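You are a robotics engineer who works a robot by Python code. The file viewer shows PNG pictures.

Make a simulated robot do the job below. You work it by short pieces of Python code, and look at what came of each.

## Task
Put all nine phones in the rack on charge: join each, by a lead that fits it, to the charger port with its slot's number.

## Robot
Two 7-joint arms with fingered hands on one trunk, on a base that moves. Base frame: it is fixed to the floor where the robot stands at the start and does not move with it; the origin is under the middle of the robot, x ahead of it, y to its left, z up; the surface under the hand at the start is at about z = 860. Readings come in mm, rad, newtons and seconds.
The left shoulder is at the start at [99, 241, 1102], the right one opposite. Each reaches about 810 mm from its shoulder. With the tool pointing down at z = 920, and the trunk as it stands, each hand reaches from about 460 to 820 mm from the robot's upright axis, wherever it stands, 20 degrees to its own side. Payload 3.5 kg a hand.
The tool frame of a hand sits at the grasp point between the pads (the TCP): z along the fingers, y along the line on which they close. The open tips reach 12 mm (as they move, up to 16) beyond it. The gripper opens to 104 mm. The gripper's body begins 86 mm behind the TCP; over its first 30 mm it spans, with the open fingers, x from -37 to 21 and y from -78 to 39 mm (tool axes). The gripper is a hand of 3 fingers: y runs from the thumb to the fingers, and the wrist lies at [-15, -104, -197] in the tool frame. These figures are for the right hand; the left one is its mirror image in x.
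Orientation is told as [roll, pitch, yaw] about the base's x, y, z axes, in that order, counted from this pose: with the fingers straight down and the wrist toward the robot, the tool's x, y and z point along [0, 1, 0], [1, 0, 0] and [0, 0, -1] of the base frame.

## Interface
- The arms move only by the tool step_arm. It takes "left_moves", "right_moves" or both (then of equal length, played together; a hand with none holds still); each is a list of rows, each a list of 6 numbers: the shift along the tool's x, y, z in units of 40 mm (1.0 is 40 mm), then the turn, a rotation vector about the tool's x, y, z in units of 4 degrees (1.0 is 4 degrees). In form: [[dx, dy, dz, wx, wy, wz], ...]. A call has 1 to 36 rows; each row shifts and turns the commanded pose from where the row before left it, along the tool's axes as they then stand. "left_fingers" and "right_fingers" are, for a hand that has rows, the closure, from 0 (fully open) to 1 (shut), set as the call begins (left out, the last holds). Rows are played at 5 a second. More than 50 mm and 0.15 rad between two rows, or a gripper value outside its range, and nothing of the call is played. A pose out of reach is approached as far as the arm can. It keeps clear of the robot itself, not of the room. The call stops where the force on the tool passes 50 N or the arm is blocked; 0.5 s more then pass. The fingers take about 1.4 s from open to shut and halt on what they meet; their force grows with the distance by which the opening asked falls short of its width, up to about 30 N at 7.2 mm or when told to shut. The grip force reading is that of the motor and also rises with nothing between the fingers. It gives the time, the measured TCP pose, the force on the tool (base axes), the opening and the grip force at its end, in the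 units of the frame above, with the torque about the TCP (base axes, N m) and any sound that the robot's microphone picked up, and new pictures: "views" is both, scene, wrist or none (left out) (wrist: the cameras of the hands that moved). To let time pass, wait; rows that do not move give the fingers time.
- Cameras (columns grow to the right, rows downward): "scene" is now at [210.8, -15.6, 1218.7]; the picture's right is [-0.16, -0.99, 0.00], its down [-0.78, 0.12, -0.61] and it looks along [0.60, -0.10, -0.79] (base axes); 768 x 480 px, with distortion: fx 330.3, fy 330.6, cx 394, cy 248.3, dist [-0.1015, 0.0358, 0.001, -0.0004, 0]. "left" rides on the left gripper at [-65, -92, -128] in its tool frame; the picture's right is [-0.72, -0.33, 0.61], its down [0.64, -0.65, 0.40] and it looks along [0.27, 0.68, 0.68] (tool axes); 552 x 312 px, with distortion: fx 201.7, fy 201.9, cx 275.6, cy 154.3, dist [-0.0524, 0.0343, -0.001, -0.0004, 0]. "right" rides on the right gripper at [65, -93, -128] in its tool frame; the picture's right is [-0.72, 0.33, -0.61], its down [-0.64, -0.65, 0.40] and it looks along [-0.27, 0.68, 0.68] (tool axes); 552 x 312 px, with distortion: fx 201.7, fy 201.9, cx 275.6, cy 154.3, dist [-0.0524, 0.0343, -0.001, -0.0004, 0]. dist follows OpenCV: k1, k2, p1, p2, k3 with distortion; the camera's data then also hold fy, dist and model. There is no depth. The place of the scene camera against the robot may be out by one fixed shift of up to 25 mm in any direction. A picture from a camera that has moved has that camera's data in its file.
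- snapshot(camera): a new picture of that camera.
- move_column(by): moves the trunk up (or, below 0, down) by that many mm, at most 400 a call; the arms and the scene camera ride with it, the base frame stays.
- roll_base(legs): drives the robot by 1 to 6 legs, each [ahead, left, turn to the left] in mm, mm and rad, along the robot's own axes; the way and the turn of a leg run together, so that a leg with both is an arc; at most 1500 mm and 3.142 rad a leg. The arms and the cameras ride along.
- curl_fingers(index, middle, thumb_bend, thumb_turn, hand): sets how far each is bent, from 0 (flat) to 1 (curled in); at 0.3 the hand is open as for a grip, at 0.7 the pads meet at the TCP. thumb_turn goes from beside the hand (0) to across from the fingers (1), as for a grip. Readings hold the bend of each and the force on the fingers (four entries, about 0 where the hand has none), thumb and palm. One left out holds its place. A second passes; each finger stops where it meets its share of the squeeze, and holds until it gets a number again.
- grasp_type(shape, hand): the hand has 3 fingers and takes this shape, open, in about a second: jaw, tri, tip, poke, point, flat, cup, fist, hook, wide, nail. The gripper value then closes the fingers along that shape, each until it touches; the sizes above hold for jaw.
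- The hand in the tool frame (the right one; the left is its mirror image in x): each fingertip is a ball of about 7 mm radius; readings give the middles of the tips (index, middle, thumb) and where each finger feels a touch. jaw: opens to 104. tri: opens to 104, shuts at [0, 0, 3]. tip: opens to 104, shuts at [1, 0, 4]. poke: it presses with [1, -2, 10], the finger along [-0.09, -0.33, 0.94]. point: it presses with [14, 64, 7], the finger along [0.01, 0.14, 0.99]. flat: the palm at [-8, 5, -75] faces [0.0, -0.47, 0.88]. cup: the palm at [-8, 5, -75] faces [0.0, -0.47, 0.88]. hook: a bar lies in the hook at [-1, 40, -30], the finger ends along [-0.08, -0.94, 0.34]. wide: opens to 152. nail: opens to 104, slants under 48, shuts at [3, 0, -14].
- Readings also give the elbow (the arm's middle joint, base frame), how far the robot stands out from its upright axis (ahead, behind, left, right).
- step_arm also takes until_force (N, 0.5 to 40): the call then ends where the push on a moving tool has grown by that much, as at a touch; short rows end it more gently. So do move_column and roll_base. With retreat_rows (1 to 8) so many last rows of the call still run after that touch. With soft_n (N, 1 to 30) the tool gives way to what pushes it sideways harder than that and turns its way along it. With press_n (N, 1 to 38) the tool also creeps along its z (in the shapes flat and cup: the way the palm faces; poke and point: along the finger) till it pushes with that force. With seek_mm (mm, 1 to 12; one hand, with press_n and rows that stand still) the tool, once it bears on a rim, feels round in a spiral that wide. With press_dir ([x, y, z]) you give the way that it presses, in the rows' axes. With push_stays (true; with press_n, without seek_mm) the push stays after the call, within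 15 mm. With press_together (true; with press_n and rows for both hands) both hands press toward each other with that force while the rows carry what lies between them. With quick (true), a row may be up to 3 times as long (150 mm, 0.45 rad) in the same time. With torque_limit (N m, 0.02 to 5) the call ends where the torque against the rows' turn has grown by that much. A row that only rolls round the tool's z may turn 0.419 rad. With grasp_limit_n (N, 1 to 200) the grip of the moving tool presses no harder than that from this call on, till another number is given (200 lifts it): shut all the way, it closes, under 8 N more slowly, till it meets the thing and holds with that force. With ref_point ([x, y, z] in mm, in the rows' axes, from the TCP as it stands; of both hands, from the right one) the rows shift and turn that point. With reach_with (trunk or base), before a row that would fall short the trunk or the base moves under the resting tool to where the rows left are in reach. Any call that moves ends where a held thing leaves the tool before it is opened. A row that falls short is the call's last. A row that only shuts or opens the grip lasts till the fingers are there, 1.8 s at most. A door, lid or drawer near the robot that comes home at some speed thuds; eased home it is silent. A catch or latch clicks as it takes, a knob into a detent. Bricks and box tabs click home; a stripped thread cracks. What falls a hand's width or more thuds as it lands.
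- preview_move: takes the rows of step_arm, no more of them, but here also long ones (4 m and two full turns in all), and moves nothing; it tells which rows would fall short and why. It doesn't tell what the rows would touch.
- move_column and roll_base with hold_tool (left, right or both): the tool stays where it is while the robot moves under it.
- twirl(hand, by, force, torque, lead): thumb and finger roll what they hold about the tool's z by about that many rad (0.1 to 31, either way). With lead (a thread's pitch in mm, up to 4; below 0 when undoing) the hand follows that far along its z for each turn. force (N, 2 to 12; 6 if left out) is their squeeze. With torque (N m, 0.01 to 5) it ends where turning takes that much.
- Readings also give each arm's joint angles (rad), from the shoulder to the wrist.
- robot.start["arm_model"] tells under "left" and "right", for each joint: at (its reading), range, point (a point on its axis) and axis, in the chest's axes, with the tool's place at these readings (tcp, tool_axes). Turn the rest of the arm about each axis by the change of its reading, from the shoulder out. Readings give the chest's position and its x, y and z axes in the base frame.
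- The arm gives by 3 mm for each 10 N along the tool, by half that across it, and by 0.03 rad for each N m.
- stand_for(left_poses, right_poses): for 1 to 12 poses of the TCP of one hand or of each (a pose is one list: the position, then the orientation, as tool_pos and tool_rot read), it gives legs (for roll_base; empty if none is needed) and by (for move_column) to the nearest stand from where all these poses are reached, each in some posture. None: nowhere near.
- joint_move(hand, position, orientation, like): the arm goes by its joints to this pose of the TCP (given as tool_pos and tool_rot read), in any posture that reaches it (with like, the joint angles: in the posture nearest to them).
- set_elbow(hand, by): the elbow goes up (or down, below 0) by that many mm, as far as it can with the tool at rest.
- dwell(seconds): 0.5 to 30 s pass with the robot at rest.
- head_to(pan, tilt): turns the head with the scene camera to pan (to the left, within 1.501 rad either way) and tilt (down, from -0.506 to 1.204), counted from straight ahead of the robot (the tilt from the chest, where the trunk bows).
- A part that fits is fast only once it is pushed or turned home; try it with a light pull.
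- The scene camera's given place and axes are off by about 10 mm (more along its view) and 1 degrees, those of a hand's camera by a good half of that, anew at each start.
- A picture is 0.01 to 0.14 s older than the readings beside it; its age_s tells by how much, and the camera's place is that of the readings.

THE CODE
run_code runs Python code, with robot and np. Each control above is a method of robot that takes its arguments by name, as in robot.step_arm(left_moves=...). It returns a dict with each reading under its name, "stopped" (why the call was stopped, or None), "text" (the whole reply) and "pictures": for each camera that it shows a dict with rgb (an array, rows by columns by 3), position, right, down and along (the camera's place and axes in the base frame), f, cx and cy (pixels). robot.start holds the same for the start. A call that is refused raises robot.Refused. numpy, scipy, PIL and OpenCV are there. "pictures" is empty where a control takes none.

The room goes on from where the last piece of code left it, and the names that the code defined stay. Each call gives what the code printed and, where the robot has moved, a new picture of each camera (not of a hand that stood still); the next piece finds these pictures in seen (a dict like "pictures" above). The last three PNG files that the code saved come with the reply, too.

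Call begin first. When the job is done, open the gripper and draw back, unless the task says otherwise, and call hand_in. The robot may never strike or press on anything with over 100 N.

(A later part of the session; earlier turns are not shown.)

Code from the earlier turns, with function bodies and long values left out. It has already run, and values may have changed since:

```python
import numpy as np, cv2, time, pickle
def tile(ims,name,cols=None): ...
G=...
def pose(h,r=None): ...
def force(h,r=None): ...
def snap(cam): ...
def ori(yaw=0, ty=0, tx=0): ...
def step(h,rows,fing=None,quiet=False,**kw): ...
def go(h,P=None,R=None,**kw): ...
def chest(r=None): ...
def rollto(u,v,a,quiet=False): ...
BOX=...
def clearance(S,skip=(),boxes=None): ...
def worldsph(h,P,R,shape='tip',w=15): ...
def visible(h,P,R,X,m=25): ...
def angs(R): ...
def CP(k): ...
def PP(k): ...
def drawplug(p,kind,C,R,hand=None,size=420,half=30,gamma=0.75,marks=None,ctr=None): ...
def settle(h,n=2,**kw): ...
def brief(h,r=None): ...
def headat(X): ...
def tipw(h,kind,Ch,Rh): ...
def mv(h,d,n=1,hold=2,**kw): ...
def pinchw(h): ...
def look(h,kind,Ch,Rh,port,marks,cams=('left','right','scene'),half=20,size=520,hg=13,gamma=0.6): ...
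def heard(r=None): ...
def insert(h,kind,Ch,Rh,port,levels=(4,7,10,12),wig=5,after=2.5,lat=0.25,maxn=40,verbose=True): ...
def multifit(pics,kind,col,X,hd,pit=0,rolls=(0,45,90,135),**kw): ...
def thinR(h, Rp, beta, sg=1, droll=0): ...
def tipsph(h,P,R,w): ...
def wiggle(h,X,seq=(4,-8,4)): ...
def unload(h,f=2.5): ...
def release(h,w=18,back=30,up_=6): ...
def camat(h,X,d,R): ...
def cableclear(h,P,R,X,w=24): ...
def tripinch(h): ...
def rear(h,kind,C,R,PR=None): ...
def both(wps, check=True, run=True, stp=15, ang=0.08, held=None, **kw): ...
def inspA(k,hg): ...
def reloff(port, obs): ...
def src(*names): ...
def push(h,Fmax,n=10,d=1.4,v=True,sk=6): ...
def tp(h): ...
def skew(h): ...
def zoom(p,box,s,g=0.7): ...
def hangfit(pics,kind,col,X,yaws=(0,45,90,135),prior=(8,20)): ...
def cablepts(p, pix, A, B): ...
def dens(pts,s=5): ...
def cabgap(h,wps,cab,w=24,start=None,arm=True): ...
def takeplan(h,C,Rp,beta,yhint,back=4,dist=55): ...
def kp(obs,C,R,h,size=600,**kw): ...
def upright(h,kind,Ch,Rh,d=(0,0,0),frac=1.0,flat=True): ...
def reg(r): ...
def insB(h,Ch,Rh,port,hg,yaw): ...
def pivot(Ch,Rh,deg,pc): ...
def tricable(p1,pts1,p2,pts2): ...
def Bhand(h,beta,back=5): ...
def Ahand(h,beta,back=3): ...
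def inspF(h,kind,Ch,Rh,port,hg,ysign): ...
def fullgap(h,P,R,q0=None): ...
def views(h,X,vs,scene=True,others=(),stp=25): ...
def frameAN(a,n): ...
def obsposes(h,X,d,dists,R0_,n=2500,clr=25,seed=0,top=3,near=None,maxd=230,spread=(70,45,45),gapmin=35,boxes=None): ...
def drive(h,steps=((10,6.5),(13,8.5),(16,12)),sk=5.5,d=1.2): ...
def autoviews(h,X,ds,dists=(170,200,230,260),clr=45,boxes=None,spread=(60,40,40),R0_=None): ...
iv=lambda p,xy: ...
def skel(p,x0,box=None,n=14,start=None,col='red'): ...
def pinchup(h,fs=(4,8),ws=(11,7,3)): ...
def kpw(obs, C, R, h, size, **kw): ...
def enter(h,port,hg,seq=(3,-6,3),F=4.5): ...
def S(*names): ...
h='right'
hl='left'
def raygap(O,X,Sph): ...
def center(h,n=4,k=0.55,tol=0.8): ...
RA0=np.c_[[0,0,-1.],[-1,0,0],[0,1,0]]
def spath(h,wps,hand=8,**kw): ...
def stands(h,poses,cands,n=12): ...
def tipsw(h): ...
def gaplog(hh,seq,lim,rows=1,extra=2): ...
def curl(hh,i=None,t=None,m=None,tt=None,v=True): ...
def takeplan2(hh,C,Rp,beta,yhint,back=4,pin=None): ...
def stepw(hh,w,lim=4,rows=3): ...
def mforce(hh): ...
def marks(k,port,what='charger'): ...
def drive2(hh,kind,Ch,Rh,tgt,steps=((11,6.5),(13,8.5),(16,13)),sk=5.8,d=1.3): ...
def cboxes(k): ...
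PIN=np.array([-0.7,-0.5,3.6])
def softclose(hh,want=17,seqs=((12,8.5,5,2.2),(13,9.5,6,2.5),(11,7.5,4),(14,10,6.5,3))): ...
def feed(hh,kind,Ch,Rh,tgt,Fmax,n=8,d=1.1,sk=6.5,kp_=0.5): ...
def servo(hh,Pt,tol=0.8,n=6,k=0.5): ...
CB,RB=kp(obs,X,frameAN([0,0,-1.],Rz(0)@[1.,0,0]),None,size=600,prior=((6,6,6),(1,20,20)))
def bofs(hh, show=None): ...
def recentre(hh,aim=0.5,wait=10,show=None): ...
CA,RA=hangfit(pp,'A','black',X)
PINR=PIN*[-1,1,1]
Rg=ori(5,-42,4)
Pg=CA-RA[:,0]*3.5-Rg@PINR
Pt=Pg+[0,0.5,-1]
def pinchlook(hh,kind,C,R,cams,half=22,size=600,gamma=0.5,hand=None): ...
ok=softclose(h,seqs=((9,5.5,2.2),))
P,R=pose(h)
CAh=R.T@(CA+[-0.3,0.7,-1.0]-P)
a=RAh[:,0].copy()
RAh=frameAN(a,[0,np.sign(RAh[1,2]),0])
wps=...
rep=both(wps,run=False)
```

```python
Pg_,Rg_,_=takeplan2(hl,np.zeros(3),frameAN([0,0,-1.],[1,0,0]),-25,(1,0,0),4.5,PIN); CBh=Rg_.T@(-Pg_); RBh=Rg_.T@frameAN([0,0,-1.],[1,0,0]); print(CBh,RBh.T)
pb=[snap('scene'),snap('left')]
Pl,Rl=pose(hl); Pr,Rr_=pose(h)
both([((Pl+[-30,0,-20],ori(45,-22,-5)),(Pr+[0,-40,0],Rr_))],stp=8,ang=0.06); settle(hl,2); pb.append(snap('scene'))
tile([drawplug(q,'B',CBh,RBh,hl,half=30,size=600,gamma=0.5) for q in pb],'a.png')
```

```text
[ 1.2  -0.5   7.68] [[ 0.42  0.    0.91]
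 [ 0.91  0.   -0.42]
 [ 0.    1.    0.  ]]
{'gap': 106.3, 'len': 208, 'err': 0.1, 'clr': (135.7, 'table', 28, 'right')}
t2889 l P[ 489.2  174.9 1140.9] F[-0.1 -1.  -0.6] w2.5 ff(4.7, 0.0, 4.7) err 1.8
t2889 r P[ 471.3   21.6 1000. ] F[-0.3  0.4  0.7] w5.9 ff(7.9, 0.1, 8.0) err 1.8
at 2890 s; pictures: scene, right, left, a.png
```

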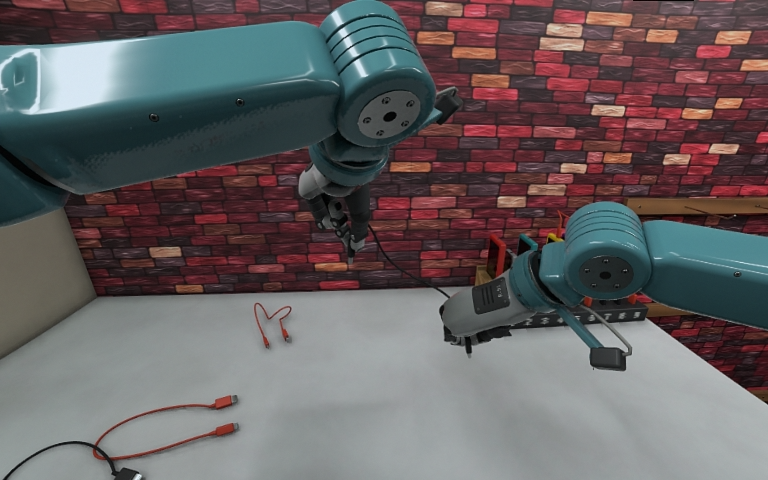

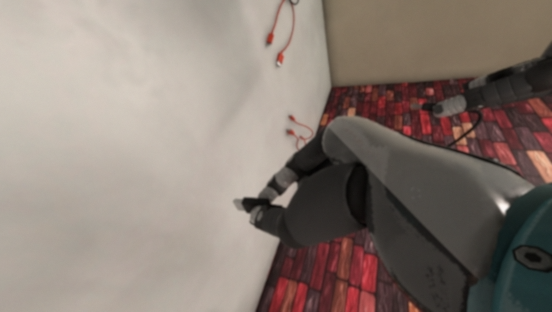

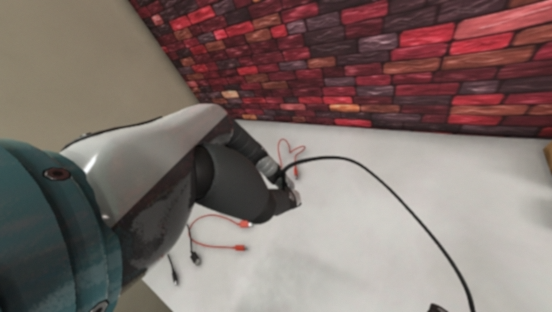

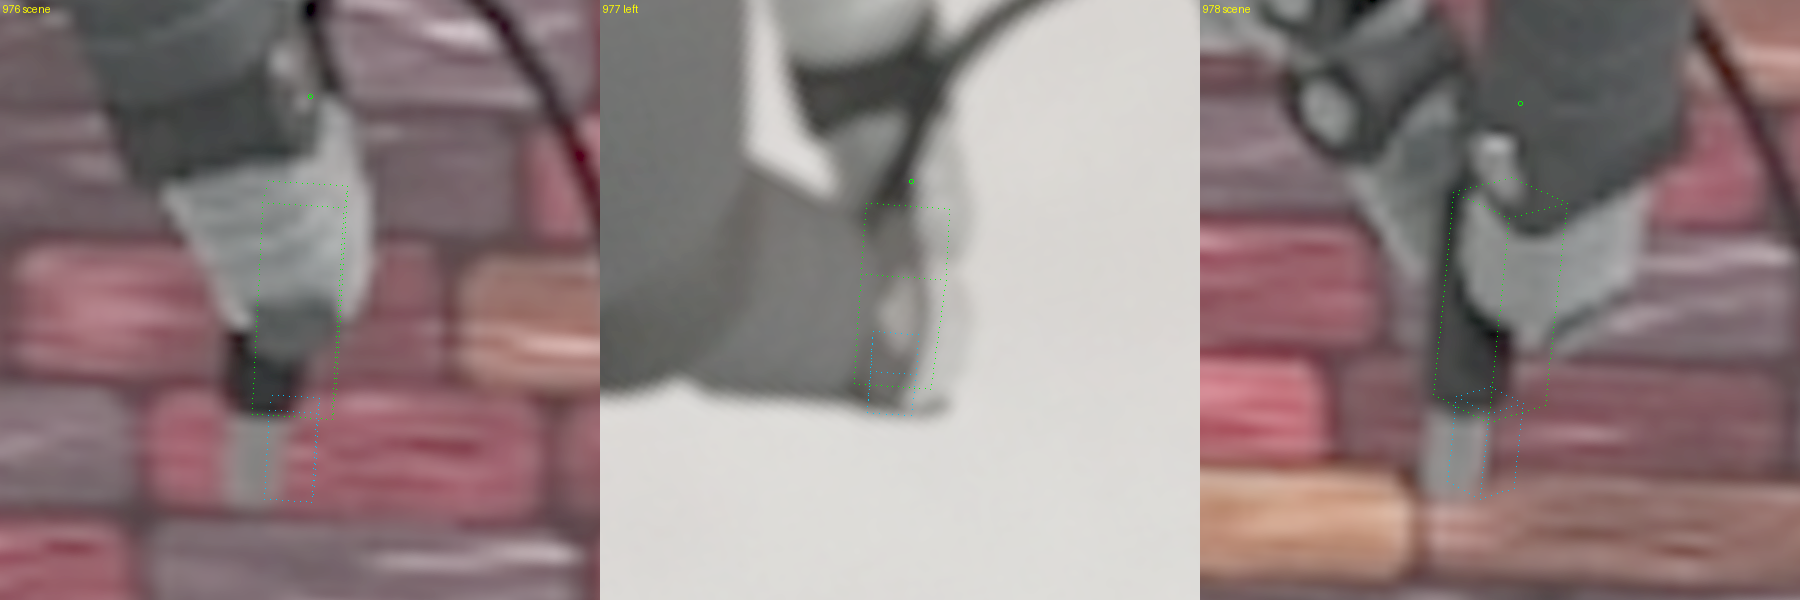

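```python
a,b,c=pb
obs=[(a,(254,503),(20.5,0,0)),(a,(261,412),(11,0,0)),(c,(1449,500),(20.5,0,0)),(c,(1463,410),(11,0,0)),(b,(900,180),(-21,0,0))]
CBh,RBh=kp(obs,CBh,RBh,hl,size=600,prior=((2,3,1),(1,6,10)))
portA=CP(4)+[0,1,0]; portB=PP(4)
PA,RAi=inspF(h,'A',CAh,RAh,portA,-9,1); print(PA,angs(RAi))
PBi,RBi=insB(hl,CBh,RBh,portB,-9.5,3); print(PBi,angs(RBi))
cands=[(33,v,0,dz) for v in (-313,-260,-200) for dz in (0,-100)]
print('right'); _=stands(h,[(PA+[0,0,50],RAi),(PA,RAi)],cands,n=6)
print('left'); _=stands(hl,[(PBi+[0,0,50],RBi),(PBi,RBi)],cands,n=6); print(chest()[0])
```

```text
kp change [ 0.9  2.4  0.4 -0.   0.6  3.6] rms 0.12 C [ 3.8 -0.1  7.5] a [0.479, -0.01, 0.878]
world axes [[-0.039, 0.13, -0.991], [-0.734, 0.669, 0.117], [0.678, 0.731, 0.07]]
[ 698.75 -257.69  914.82] [ 88.38 -36.83  -2.71]
[ 804.83 -257.74 1008.36] [  2.68 -28.61  -0.68]
right
(33, -313, 0, 0) (0.62, array([ 1.71,  0.22, -1.34,  1.3 ,  1.29, -0.85, -0.69]))
(33, -313, 0, -100) (0.68, array([ 2.12,  0.28, -1.43,  1.43,  1.47, -0.92, -0.53]))
(33, -260, 0, 0) (0.79, array([ 1.87,  0.39, -1.6 ,  1.41,  1.52, -0.68, -0.71]))
(33, -260, 0, -100) (0.82, array([ 2.04,  0.42, -1.32,  1.54,  1.46, -0.99, -0.6 ]))
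(33, -200, 0, 0) (0.92, array([ 1.87,  0.55, -1.6 ,  1.48,  1.62, -0.68, -0.84]))
(33, -200, 0, -100) (0.84, array([ 2.03,  0.58, -1.3 ,  1.61,  1.55, -1.  , -0.71]))
left
(33, -313, 0, 0) (0.37, array([ 2.01,  0.05, -1.58,  0.4 ,  1.78, -0.97,  0.55]))
(33, -313, 0, -100) (0.49, array([ 2.16,  0.09, -0.97,  0.6 ,  1.2 , -1.31,  0.69]))
(33, -260, 0, 0) (-100.0, array([ 1.96, -0.21, -0.53,  0.11,  0.77, -1.04,  0.47]))
(33, -260, 0, -100) (0.31, array([ 2.3 , -0.07, -1.44,  0.35,  1.66, -1.16,  0.67]))
(33, -200, 0, 0) (-100.0, array([ 1.82, -0.06, -1.08,  0.66,  1.03, -1.1 ,  0.91]))
(33, -200, 0, -100) (-100.0, array([ 2.18, -0.16, -0.98,  0.46,  1.09, -1.24,  0.82]))
[ -35.79  158.83 1110.6 ]
at 2890 s; pictures: none, as the robot has not moved
```

```python
both([(((470,215,1130),ori(5,-25,0)),((460,150,1000),ori(85,-36,0)))],stp=10,ang=0.07,run=False)
both([(((480,250,1130),ori(5,-25,0)),((460,130,1000),ori(85,-36,0)))],stp=10,ang=0.07)
reg(robot.move_column(by=-100,hold_tool='both')); print(brief(h),brief(hl),chest()[0])
rollto(-115,-322,0); print(brief(h),brief(hl))
rollto(33,-325,0); print(brief(h),brief(hl)); tp(hl); tp(h)
headat((720,-260,950)); p=snap('scene')
```

```text
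{'gap': 54.7, 'len': 197, 'err': 0.1, 'clr': (135.4, 'table', 28, 'right')}
{'gap': 95.7, 'len': 203, 'err': 0.1, 'clr': (135.5, 'table', 28, 'right')}
t2892 l P[ 480.6  250.3 1129.6] F[-0.4 -0.1 -0.2] w2.5 ff(4.7, 0.1, 4.8) err 0.8
t2892 r P[457.6 131.2 999.8] F[ 0.3 -0.6  0.5] w5.8 ff(8.3, 0.1, 8.1) err 2.7
t2895 r P[ 457.2  130.7 1000.2] F[-1.3  0.8  1. ] w5.8 ff(8.2, 0.1, 8.2) t2895 l P[ 480.5  250.8 1129.5] F[ 0.6  1.  -0.5] w2.5 ff(4.8, 0.0, 4.7) [   9.14  157.44 1007.4 ]
base [-118.13 -321.66   -0.  ] None
t2898 r P[ 454.7 -349.9  999.8] F[0.9 0.1 0. ] w5.8 ff(8.1, 0.1, 8.2) t2898 l P[ 478.6 -228.8 1128.3] F[-0.3  0.3 -0.4] w2.5 ff(4.7, 0.0, 4.7)
base [  31.7  -321.71   -0.01] None
t2900 r P[ 603.1 -353.5  999.8] F[-0.6  0.6 -0.3] w5.8 ff(8.3, 0.0, 8.4) t2900 l P[ 626.8 -232.9 1129.1] F[0.  0.2 0.2] w2.5 ff(4.6, 0.0, 4.6)
left tip [0.7, 1.0, 0.71, 1.0] [[-0.4, 6.0, 3.1], [7.7, -2.7, -58.1], [-1.1, -7.5, 3.7]] 2.5 [4.6, 4.6] [[-0.8, 5.1, 2.5], None, [-0.9, -4.2, 3.9]]
right tip [0.69, 1.0, 0.68, 1.0] [[0.2, 7.8, 4.0], [-9.0, -1.0, -59.4], [-0.5, -9.0, 2.9]] 5.8 [8.3, 8.4] [[1.2, 3.6, 3.4], None, [1.4, -3.6, 3.3]]
at 2901 s; pictures: scene, right, left
```

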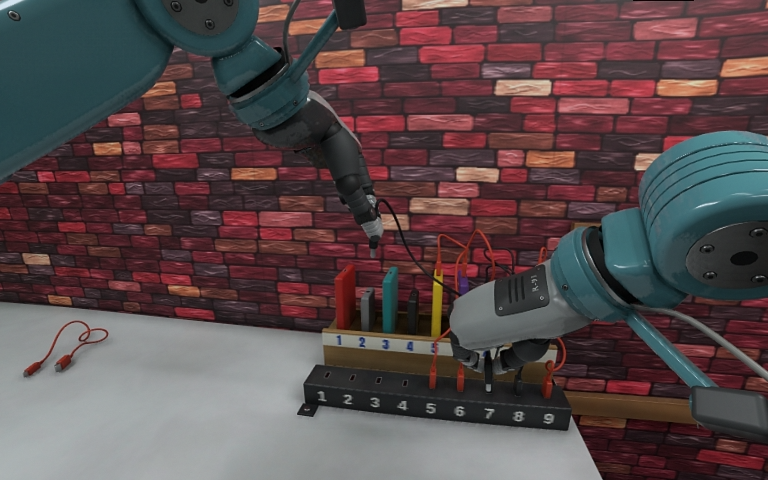

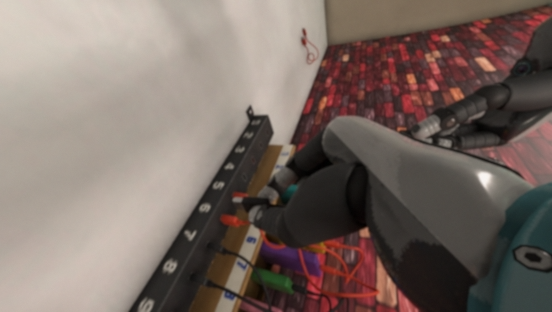

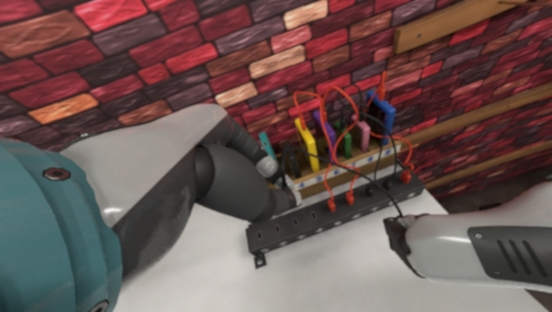

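```python
wps=[(((690,-135,1095),ori(-15,-15,0)),((620,-258,975),ori(112,-36,0)))]
both(wps,stp=10,ang=0.07); settle(h,3)
pa=[snap('right'),snap('scene'),snap('left')]
tile([drawplug(q,'A',CAh,RAh,h,half=25,size=600,gamma=0.5) for q in pa],'a.png')
```

```text
{'gap': 102.5, 'len': 186, 'err': 0, 'clr': (85.9, 'phones', 28, 'left')}
t2904 l P[ 689.9 -134.5 1093.8] F[-0.1  0.6 -0.4] w2.5 ff(4.8, 0.0, 4.7) err 1.3
t2904 r P[ 618.9 -257.8  974.5] F[-1.2  0.6 -0.7] w5.8 ff(8.3, 0.0, 8.3) err 1.2
at 2905 s; pictures: scene, right, left, a.png
```

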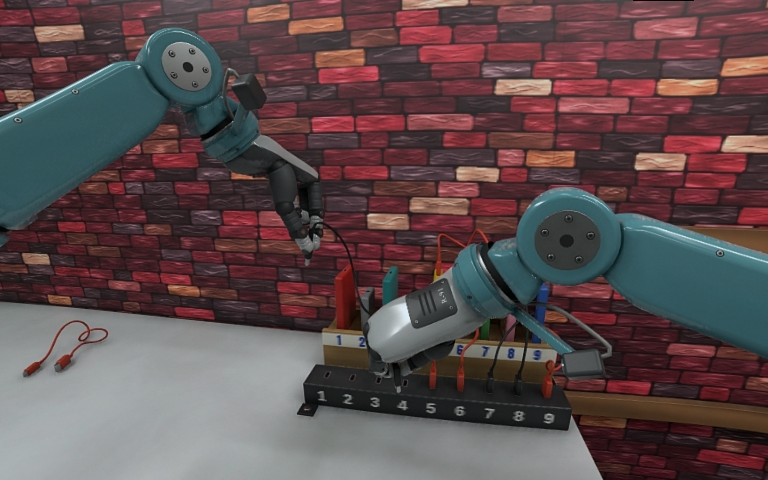

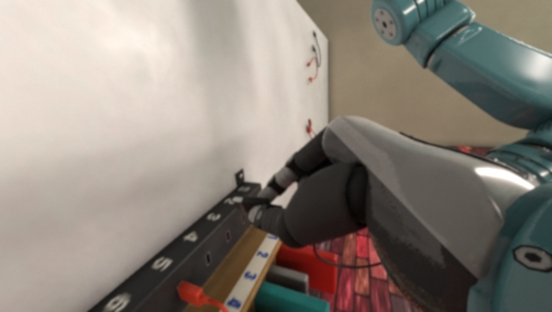

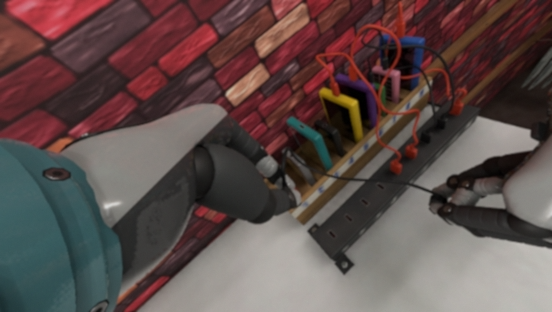

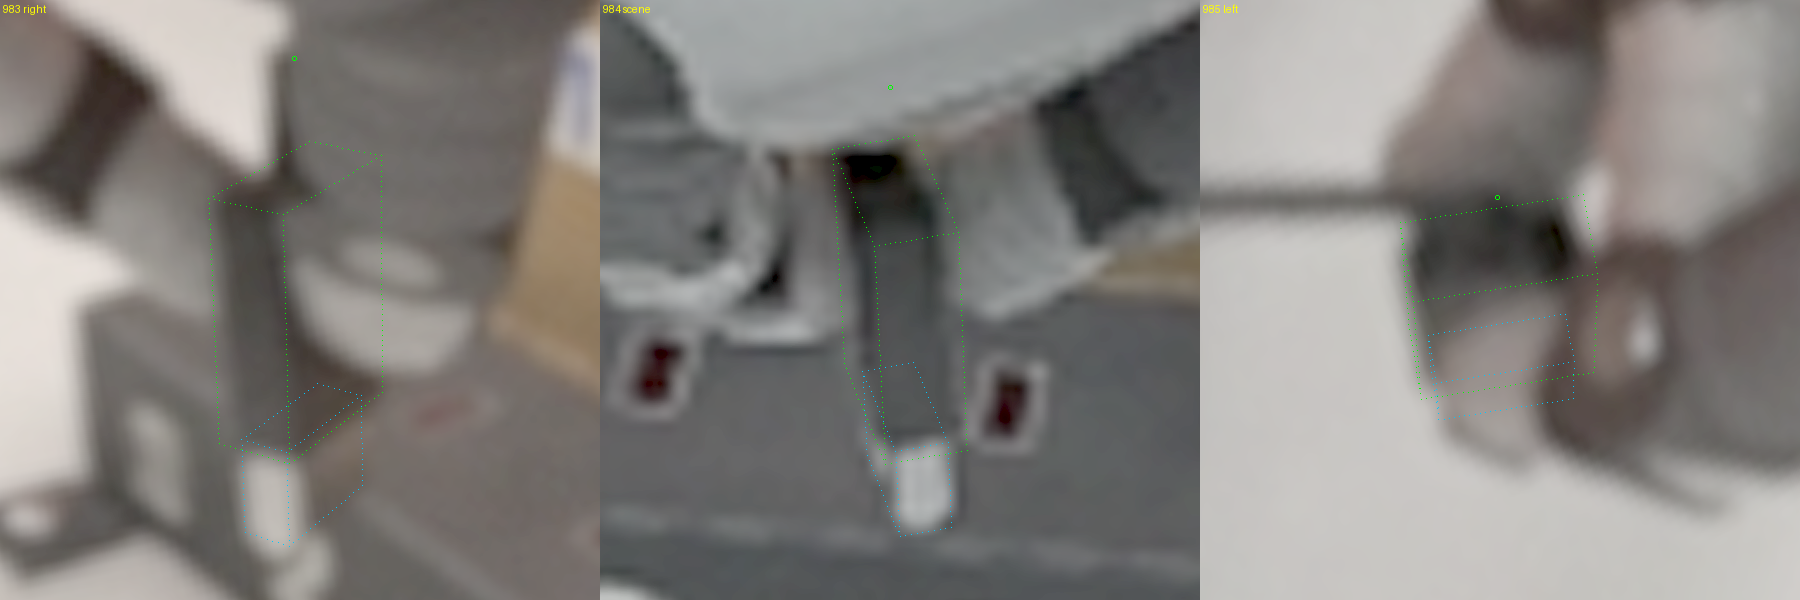

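```python
a,b,c=pa
obs=[(a,(249,535),(20,-6,2.25)),(a,(301,545),(20,-6,-2.25)),(a,(218,205),(-11,-7.3,3.3)),(a,(233,440),(11,-7.3,3.3)),
(b,(900,530),(20,-6,2.25)),(b,(953,522),(20,-6,-2.25)),(b,(895,447),(11,-6,2.25)),(b,(947,440),(11,-6,-2.25)),
(c,(1408,228),(-11,7.3,-3.3)),(c,(1420,300),(-11,7.3,3.3)),(c,(1570,198),(-11,-7.3,-3.3))]
CAh,RAh=kpw(obs,CAh,RAh,h,600)
port=CP(4)+[0,1,0]
PA,RAi=inspF(h,'A',CAh,RAh,port,12,1); print(PA,angs(RAi))
bx=dict(BOX); bx['plug5']=(692,708,-300,-292,890,935)
print(clearance(tipsph(h,PA+[0,0,-21],RAi,7),boxes=bx))
Pl_=np.array([715,-110,1060.]); Rl_=ori(-30,-5,-10)
print(visible(hl,Pl_,Rl_,port), clearance(worldsph(hl,Pl_,Rl_)))
wps=[((Pl_,Rl_),((660,-250,965),RAi)),(None,(PA+[0,0,8],RAi))]
both(wps,stp=8,ang=0.07); go(h,PA,RAi,stp=4,until_force=3); settle(h,3)
ps_=look(h,'A',CAh,RAh,port,marks(4,port),half=25,size=600,hg=12)
```

```text
kp change [ 0.2 -0.4 -0.1 -2.1 -0.3 -1.5] rms 0.21 C [ 3.1 -0.2  7. ] a [0.578, -0.032, 0.815]
world axes [[0.022, -0.024, -0.999], [-0.912, -0.41, -0.01], [-0.41, 0.912, -0.03]]
[ 698.54 -257.52  936.03] [ 86.53 -35.33  -2.25]
(3.9, 'plug5', 36)
True (49.6, 'phones', 28)
{'gap': 118.1, 'len': 188, 'err': 0, 'clr': (45.0, 'charger', 28, 'right')}
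t2908 l P[ 715.4 -111.5 1060.6] F[-0.6  0.   1. ] w2.5 ff(4.8, 0.0, 4.6) err 1.7
t2908 r P[ 699.1 -256.3  943. ] F[-0.3  0.4  0.4] w5.8 ff(8.3, 0.1, 8.3) err 1.7
t2909 r P[ 700.4 -257.3  937.6] F[ 0.  -0.5  0.1] w5.8 ff(8.3, 0.0, 8.3) err 2.4 mm 0.3 deg
ids [986, 987, 988] tip-port [ 1.92  0.13 13.68]
at 2909 s; pictures: scene, right, left, a.png
```

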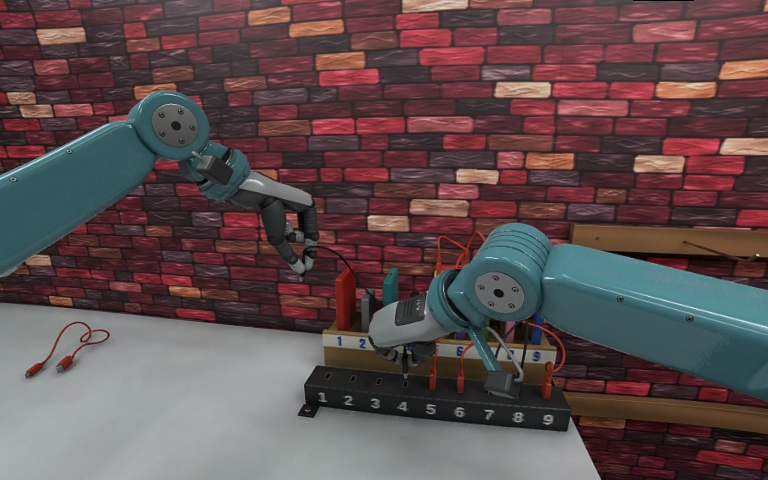

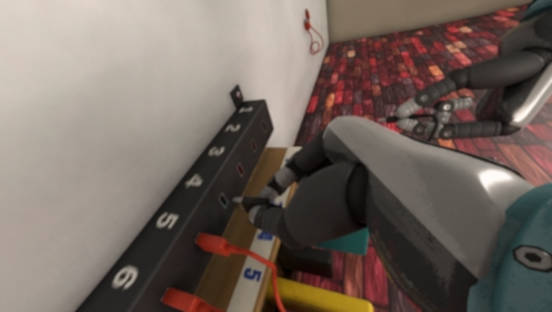

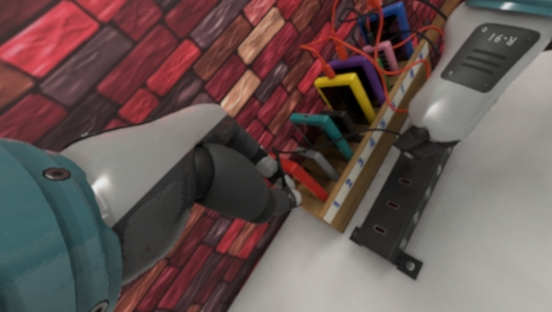

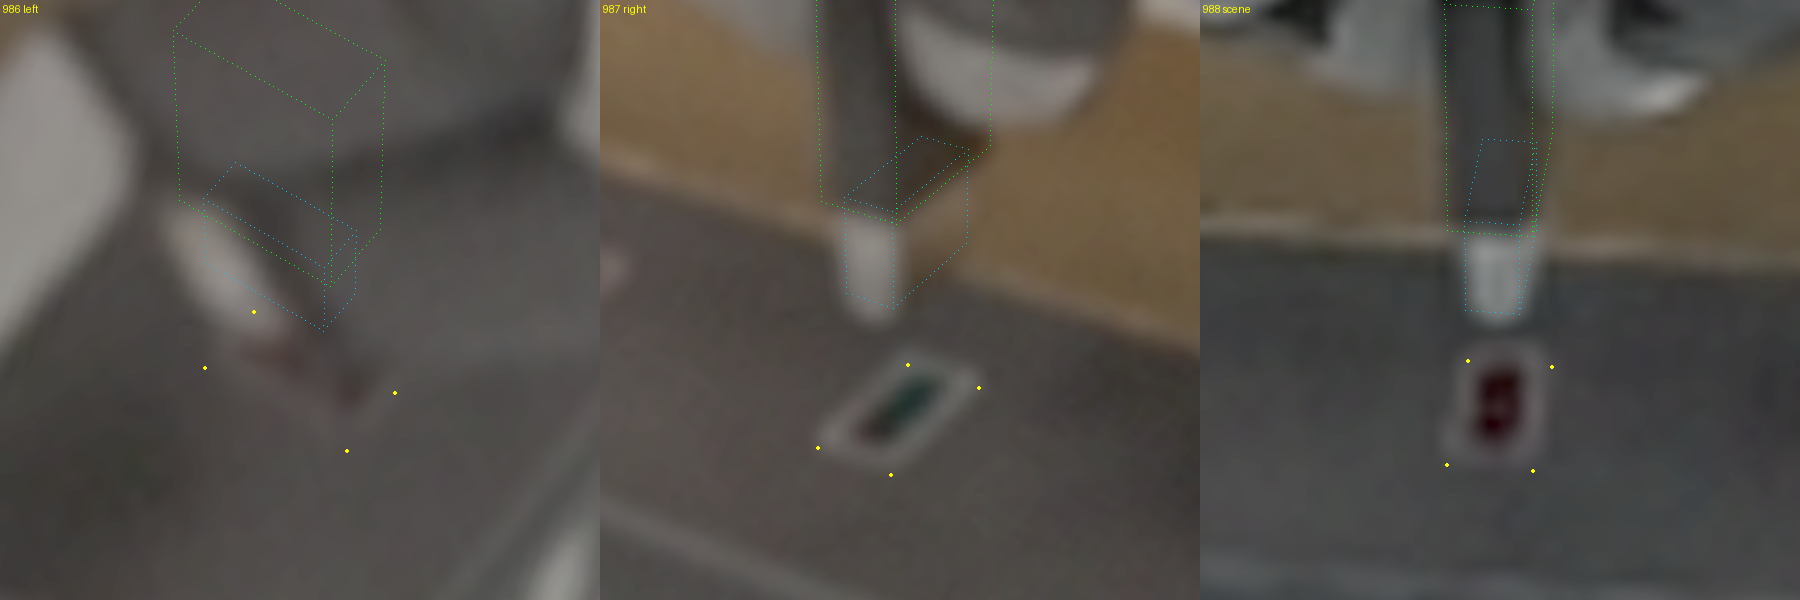

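```python
port=port+[0.4,0.1,0.3]
def tipto(hh,kind,Ch,Rh,T,tol=0.6,n=5,k=0.5,first=True):
    if first:
        P,R=pose(hh); go(hh,P+T-tipw(hh,kind,Ch,Rh),stp=3,quiet=True,until_force=3); settle(hh,3)
    for i in range(n):
        e=T-tipw(hh,kind,Ch,Rh)
        if np.linalg.norm(e[:2])<tol and abs(e[2])<1.2: break
        mv(hh,k*e,hold=3)
    print('tip err',(tipw(hh,kind,Ch,Rh)-T).round(1),force(hh).round(1))
tipto(h,'A',CAh,RAh,port+[0,0,4])
ps_=look(h,'A',CAh,RAh,port,marks(4,port),cams=('right','scene'),half=18,size=700,hg=7)
```

```text
tip err [-0.1 -0.2 -0.6] [-0.8  0.3 -0.2]
ids [989, 990] tip-port [-0.15 -0.22  3.37]
at 2913 s; pictures: scene, right, a.png
```

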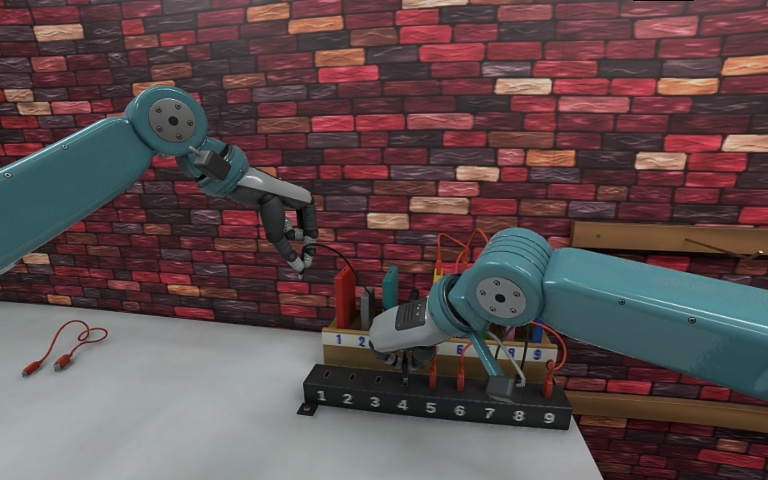

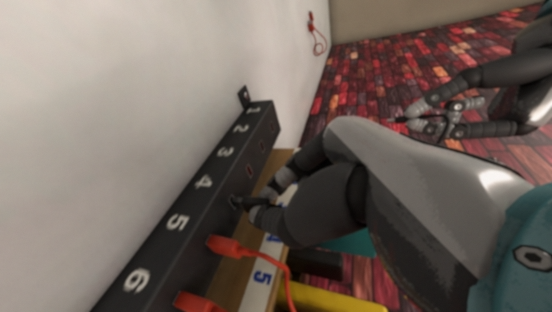

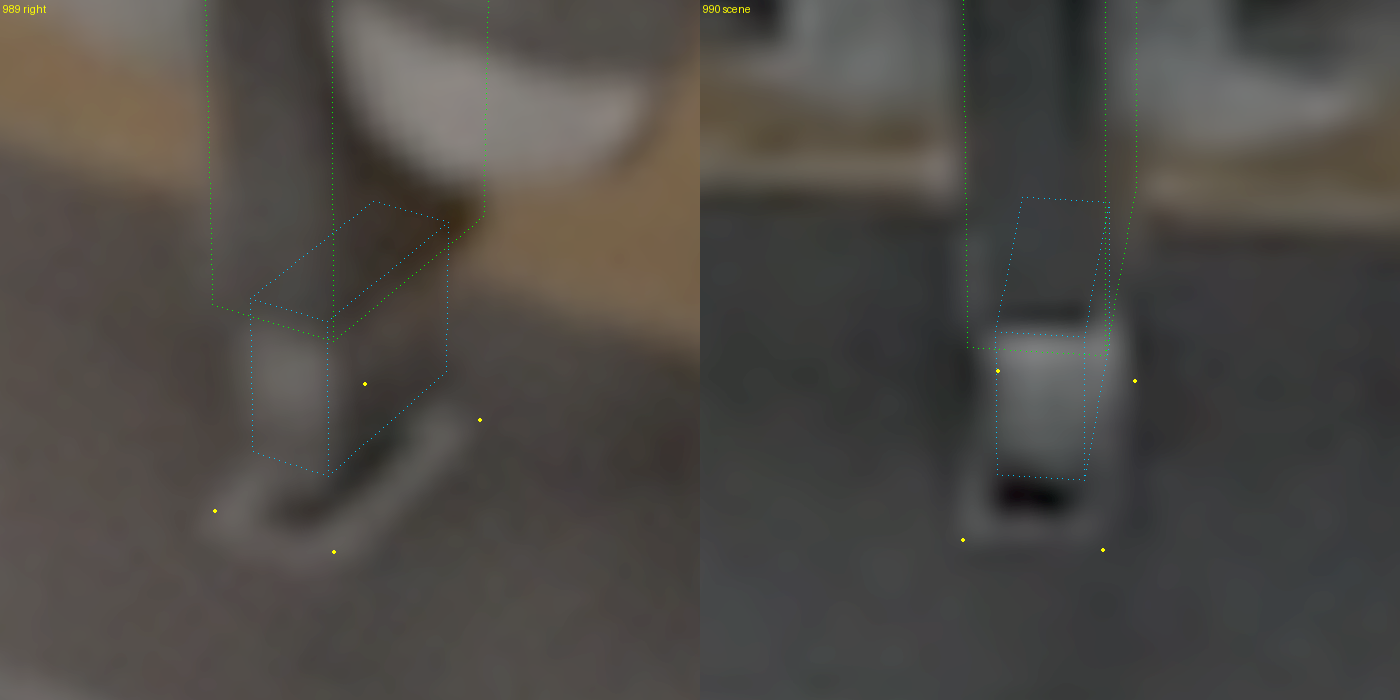

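```python
port=port+[-0.8,0,-0.3]; tg=port+[0,0,0]
tipto(h,'A',CAh,RAh,port+[0,0,3],first=False)
r=feed(h,'A',CAh,RAh,tg,5,n=8,d=1.3)
ps_=look(h,'A',CAh,RAh,port,marks(4,port),cams=('right','scene'),half=20,size=600,hg=9)
```

```text
tip err [ 0.5 -0.1 -0.1] [-0.4  0.5 -1.1]
(-1.0,0.8,2.3) F(0.1,0.3,-0.0) sk-0.6 | (0.3,1.1,0.5) F(-0.1,0.4,0.6) sk-0.6 | (0.2,-0.5,1.1) F(-0.0,0.6,1.4) sk-0.6 | (0.1,-0.3,0.7) F(1.0,0.6,3.5) sk-1.7 | (1.2,-1.5,-1.3) F(0.2,0.9,4.0) sk-1.7 | (1.4,-0.9,-0.9) F(0.6,0.9,4.6) sk-1.7 | (-0.0,-0.6,-1.8) F(0.4,0.9,6.3) sk-1.7 grip [9.0, 8.9] 
ids [991, 992] tip-port [-0.02 -0.61 -1.82]
at 2922 s; pictures: scene, right, a.png
```

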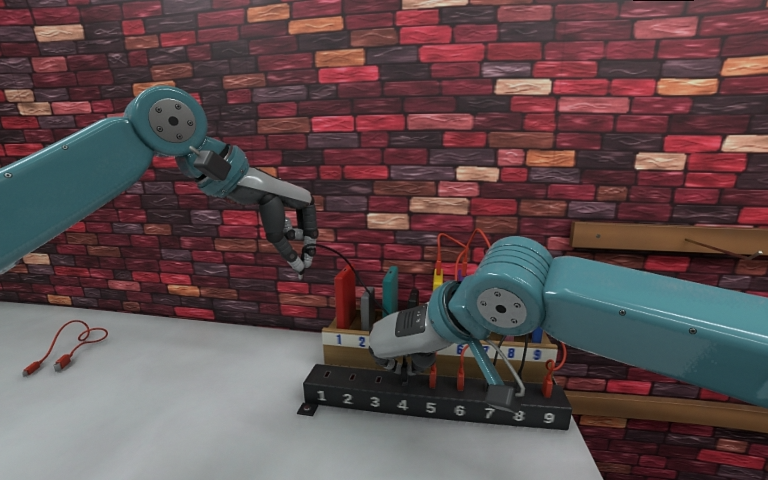

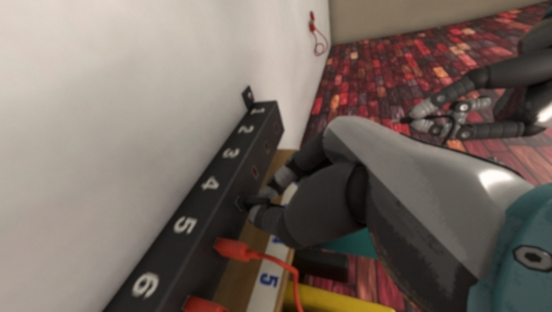

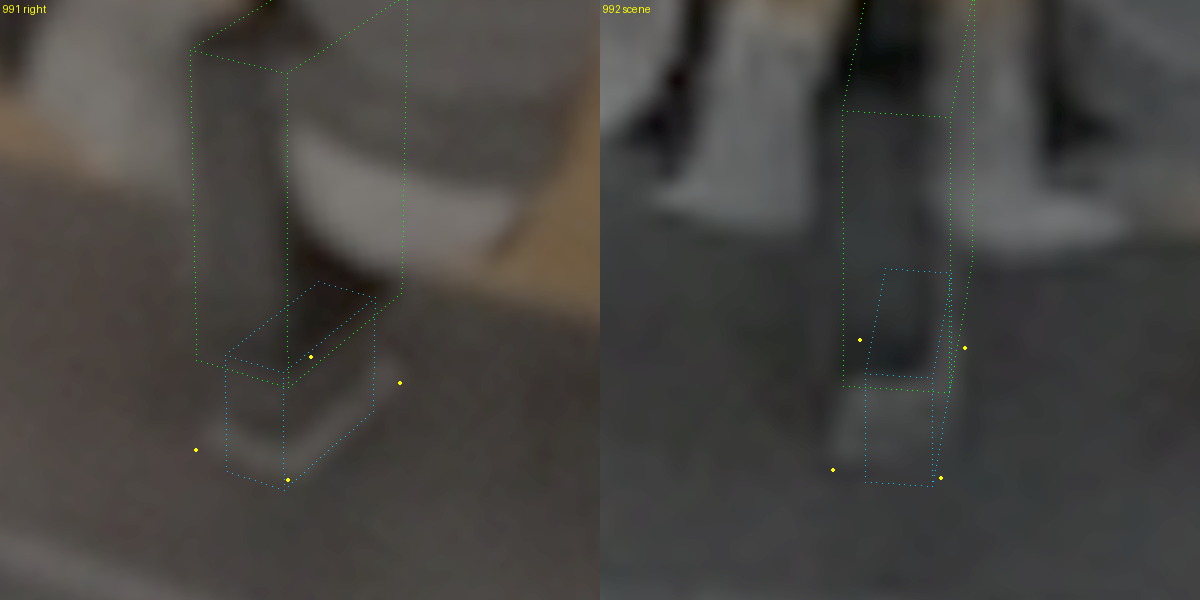

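```python
r=drive2(h,'A',CAh,RAh,tg,steps=((13,8.5),(16,12)),d=1.3); print(r,brief(h)); tp(hl)
ps_=look(h,'A',CAh,RAh,port,marks(4,port),cams=('right','scene'),half=20,size=600,hg=9,gamma=0.45)
```

```text
(0.7,-0.4,-3.7) F(0.3,-0.1,7.3) sk-0.7 | (0.4,-0.3,-4.1) F(0.2,0.3,8.0) sk-0.8 | (-0.5,0.4,-4.8) F(0.0,0.3,10.3) sk-0.9 grip [11.7, 12.3] 
(-0.2,-0.1,-4.8) F(0.2,-0.3,11.3) sk-0.4 | (-0.2,-0.4,-8.2) F(0.0,-0.5,8.5) sk-1.1['heard: snap'] grip [14.5, 15.5] 
True t2928 r P[ 697.8 -257.8  915.8] F[-0.3 -0.9  8.1] w6.6 ff(14.5, 0.0, 15.5) | heard: snap
left tip [0.7, 1.0, 0.7, 1.0] [[-0.4, 6.0, 3.1], [7.7, -2.7, -58.1], [-0.2, -7.2, 3.4]] 1.8 [4.7, 4.8] [[-1.1, 5.2, 3.0], None, [-1.7, -3.5, 2.9]]
ids [993, 994] tip-port [-0.21 -0.38 -8.22]
at 2928 s; pictures: scene, right, a.png
```

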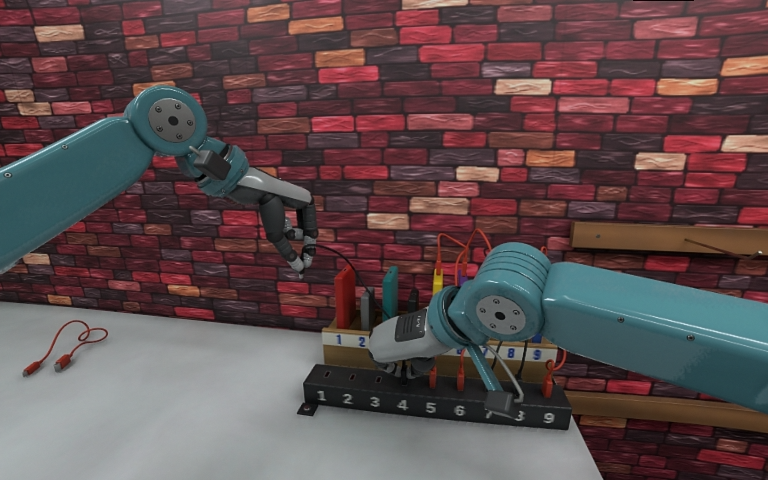

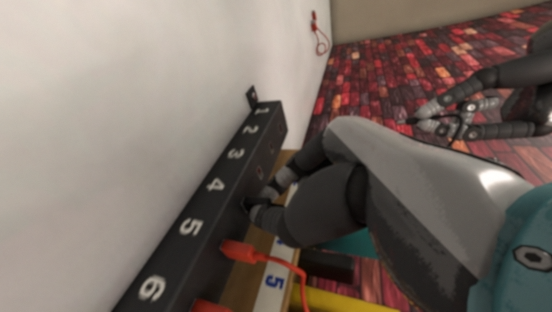

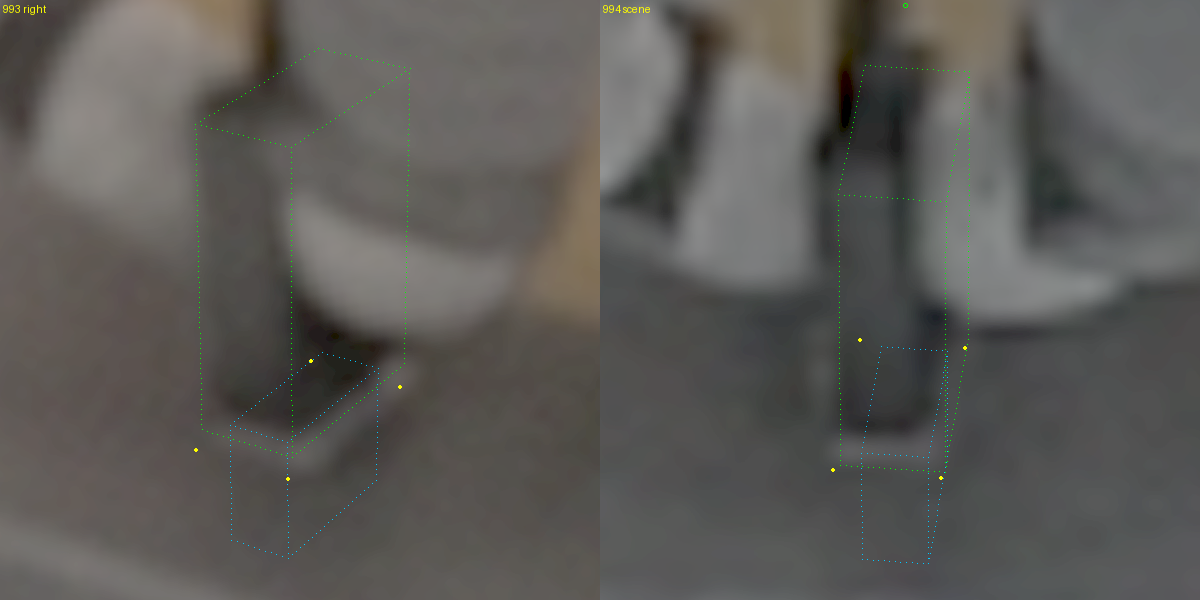

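```python
push(h,12,n=4,d=1.1)
ps_=look(h,'A',CAh,RAh,port,marks(4,port),cams=('right','scene'),half=20,size=600,hg=9,gamma=0.45)
```

```text
z914.9 F(-0.6,-0.8,9.0) sk(-1.1,0.6) | z914.7 F(-0.2,-2.3,10.5) sk(-1.1,0.6) | z914.6 F(0.8,-1.3,10.3) sk(-1.1,0.6) | z914.0 F(-0.1,-0.9,12.2) sk(-1.1,0.6) grip [14.5, 16.4] 
ids [995, 996] tip-port [ -0.02  -0.12 -10.02]
at 2932 s; pictures: scene, a.png
```

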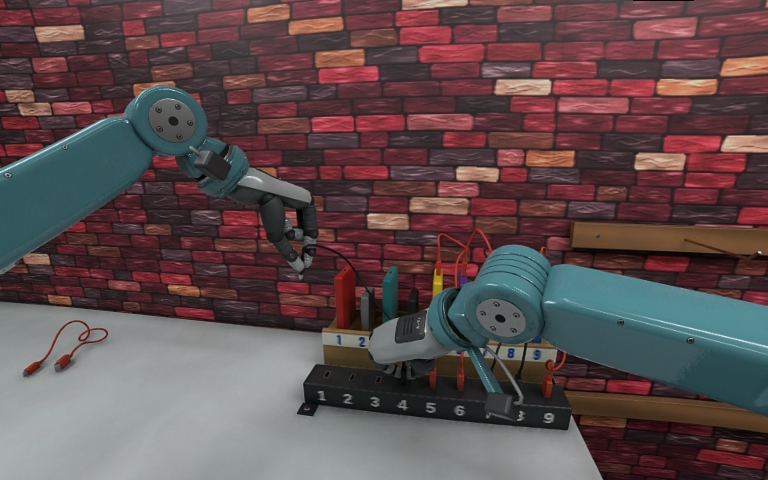

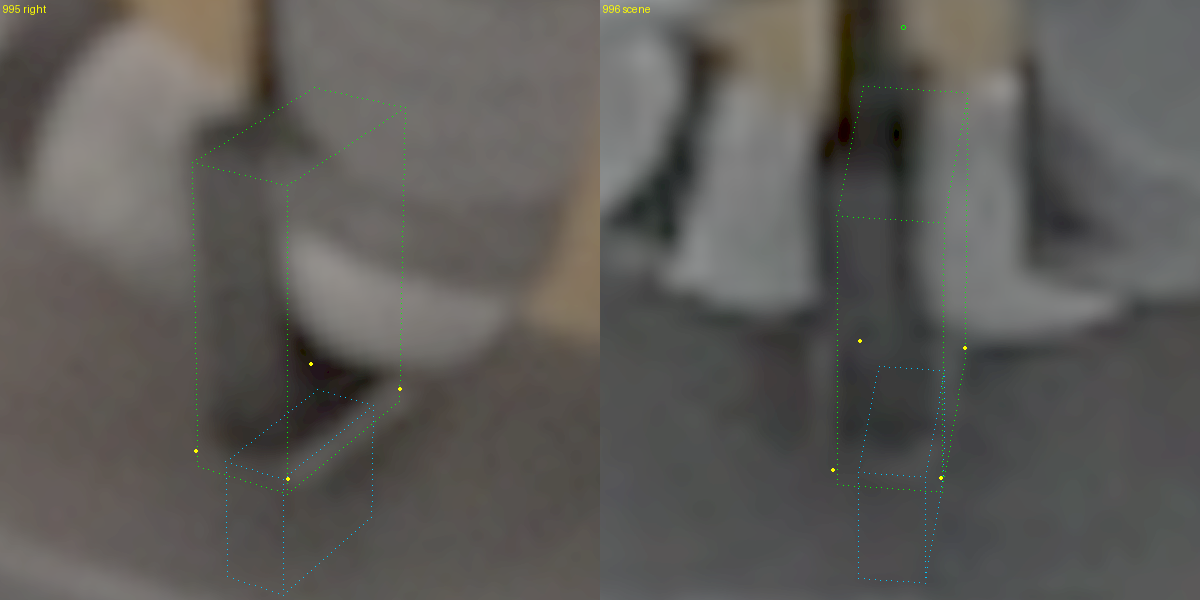

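```python
push(h,13.8,n=3,d=1.1)
im0=[drawplug(snap(c),'A',port+[0,0,11],RA0,None,half=22,size=450,gamma=0.45) for c in ('right','scene')]
unload(h); step(h,[[0]*6]*3,fing=1-17/103.,quiet=True)
P,R=pose(h); go(h,P-R[:,2]*25+[0,0,3],stp=5,until_force=3.5); go(h,pose(h)[0]+[-35,0,12],stp=8,until_force=3.5)
im0+=[drawplug(snap(c),'A',port+[0,0,11],RA0,None,half=22,size=450,gamma=0.45) for c in ('right','scene')]
tile(im0,'a.png'); tp(hl)
```

```text
z913.8 F(1.3,-0.9,13.7) sk(-0.5,-0.8) | z913.8 F(-0.1,-1.4,13.6) sk(-1.0,-0.2) | z913.4 F(-0.2,-2.6,14.7) sk(-1.0,-0.2) grip [14.0, 17.6] 
unloaded [ 1.79 -0.85  2.3 ]
t2941 r P[ 682.3 -257.8  937. ] F[-0.4 -0.7  0.2] w18.2 ff(0.0, 0.1, 0.0) err 2.3 mm 0.0 deg
t2942 r P[ 650.7 -257.4  949.3] F[-0.3  0.  -0.8] w18.2 ff(0.1, 0.0, 0.0) err 3.4 mm 0.0 deg
left tip [0.7, 1.0, 0.69, 1.0] [[-0.4, 6.0, 3.1], [7.7, -2.7, -58.1], [-0.9, -7.6, 1.7]] 2.8 [5.1, 5.2] [[-0.7, 5.6, 2.5], None, [-1.1, -4.4, 2.3]]
at 2943 s; pictures: scene, right, a.png
```

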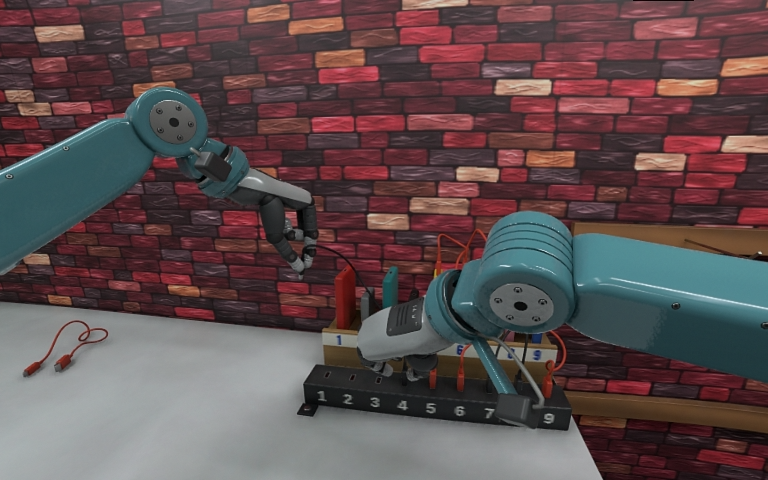

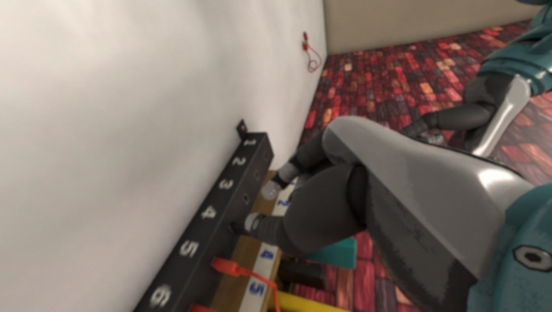

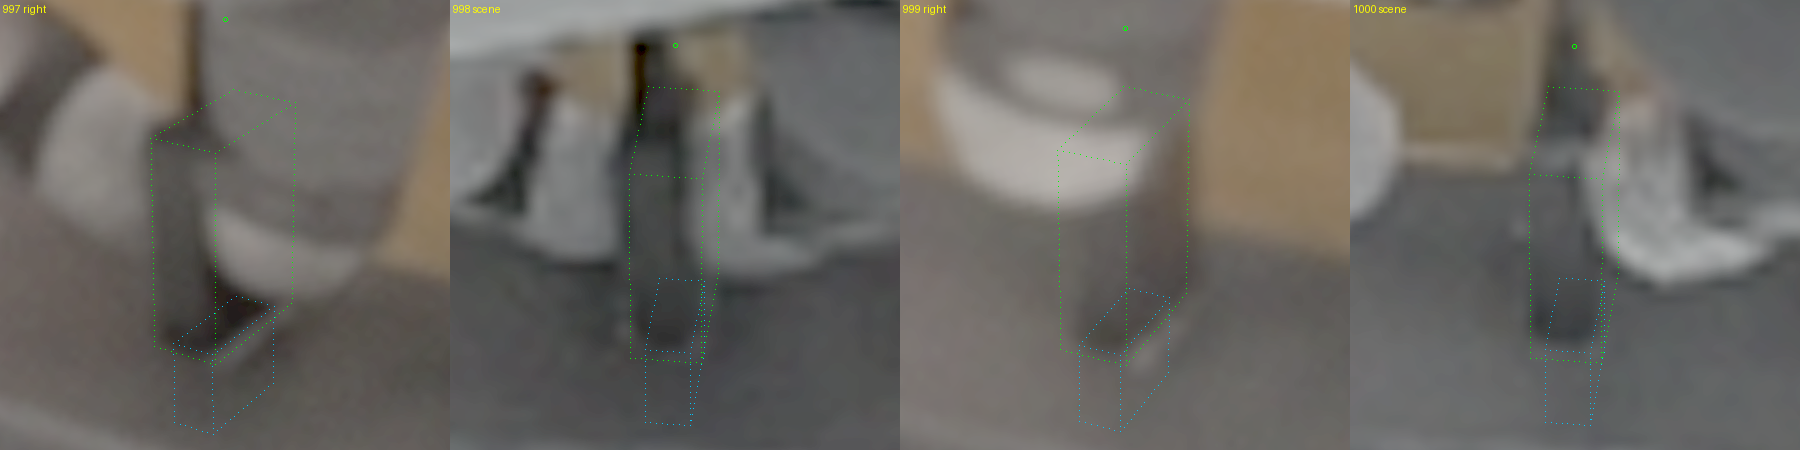

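```python
spath(h,[((600,-300,985),ori(70,-30,0)),((590,-400,1020),ori(40,-10,0))],stp=15)
portB=PP(4).copy()
PBi,RBi=insB(hl,CBh,RBh,portB+[-15,12,0],62,3); print(PBi,angs(RBi))
wps=[((730,-170,1085),ori(-10,-20,0)),(PBi,RBi)]
spath(hl,wps,stp=10); tp(hl)
Xb=tipw(hl,'B',CBh,RBh)
res=obsposes(h,Xb,(-0.6,-0.75,0.25),(150,180,210,240),ori(40,-10,-30),boxes=cboxes(5),clr=15,top=3,n=2500,spread=(50,45,45))
ps_=[snap('left'),snap('scene')]
tile([drawplug(q,None,portB,RB,None,half=22,size=600,gamma=0.45,marks=marks(4,portB,'phone')) for q in ps_],'a.png')
```

```text
t2946 r P[ 586.2 -398.6 1019.4] F[ 0.7 -0.4  0.4] w18.2 ff(0.1, 0.1, 0.0) err 4.1 mm 0.5 deg
[ 789.83 -245.74 1079.86] [  2.68 -28.61  -0.68]
t2950 l P[ 789.3 -248.8 1082. ] F[ 0.1  0.1 -0.6] w2.4 ff(5.1, 0.1, 5.0) err 3.8 mm 0.5 deg
left tip [0.7, 1.0, 0.71, 1.0] [[-0.4, 6.0, 3.1], [7.7, -2.7, -58.1], [-0.9, -7.6, 1.7]] 2.4 [5.1, 5.0] [[-0.6, 5.7, 3.3], None, [-0.6, -4.5, 3.0]]
289 240 [ 808. -386. 1145.] [ 35. -30. -57.]
291 240 [ 805. -381. 1148.] [ 36. -29. -59.]
291 240 [ 799. -363. 1146.] [ 43. -23. -60.]
at 2950 s; pictures: scene, right, left, a.png
```

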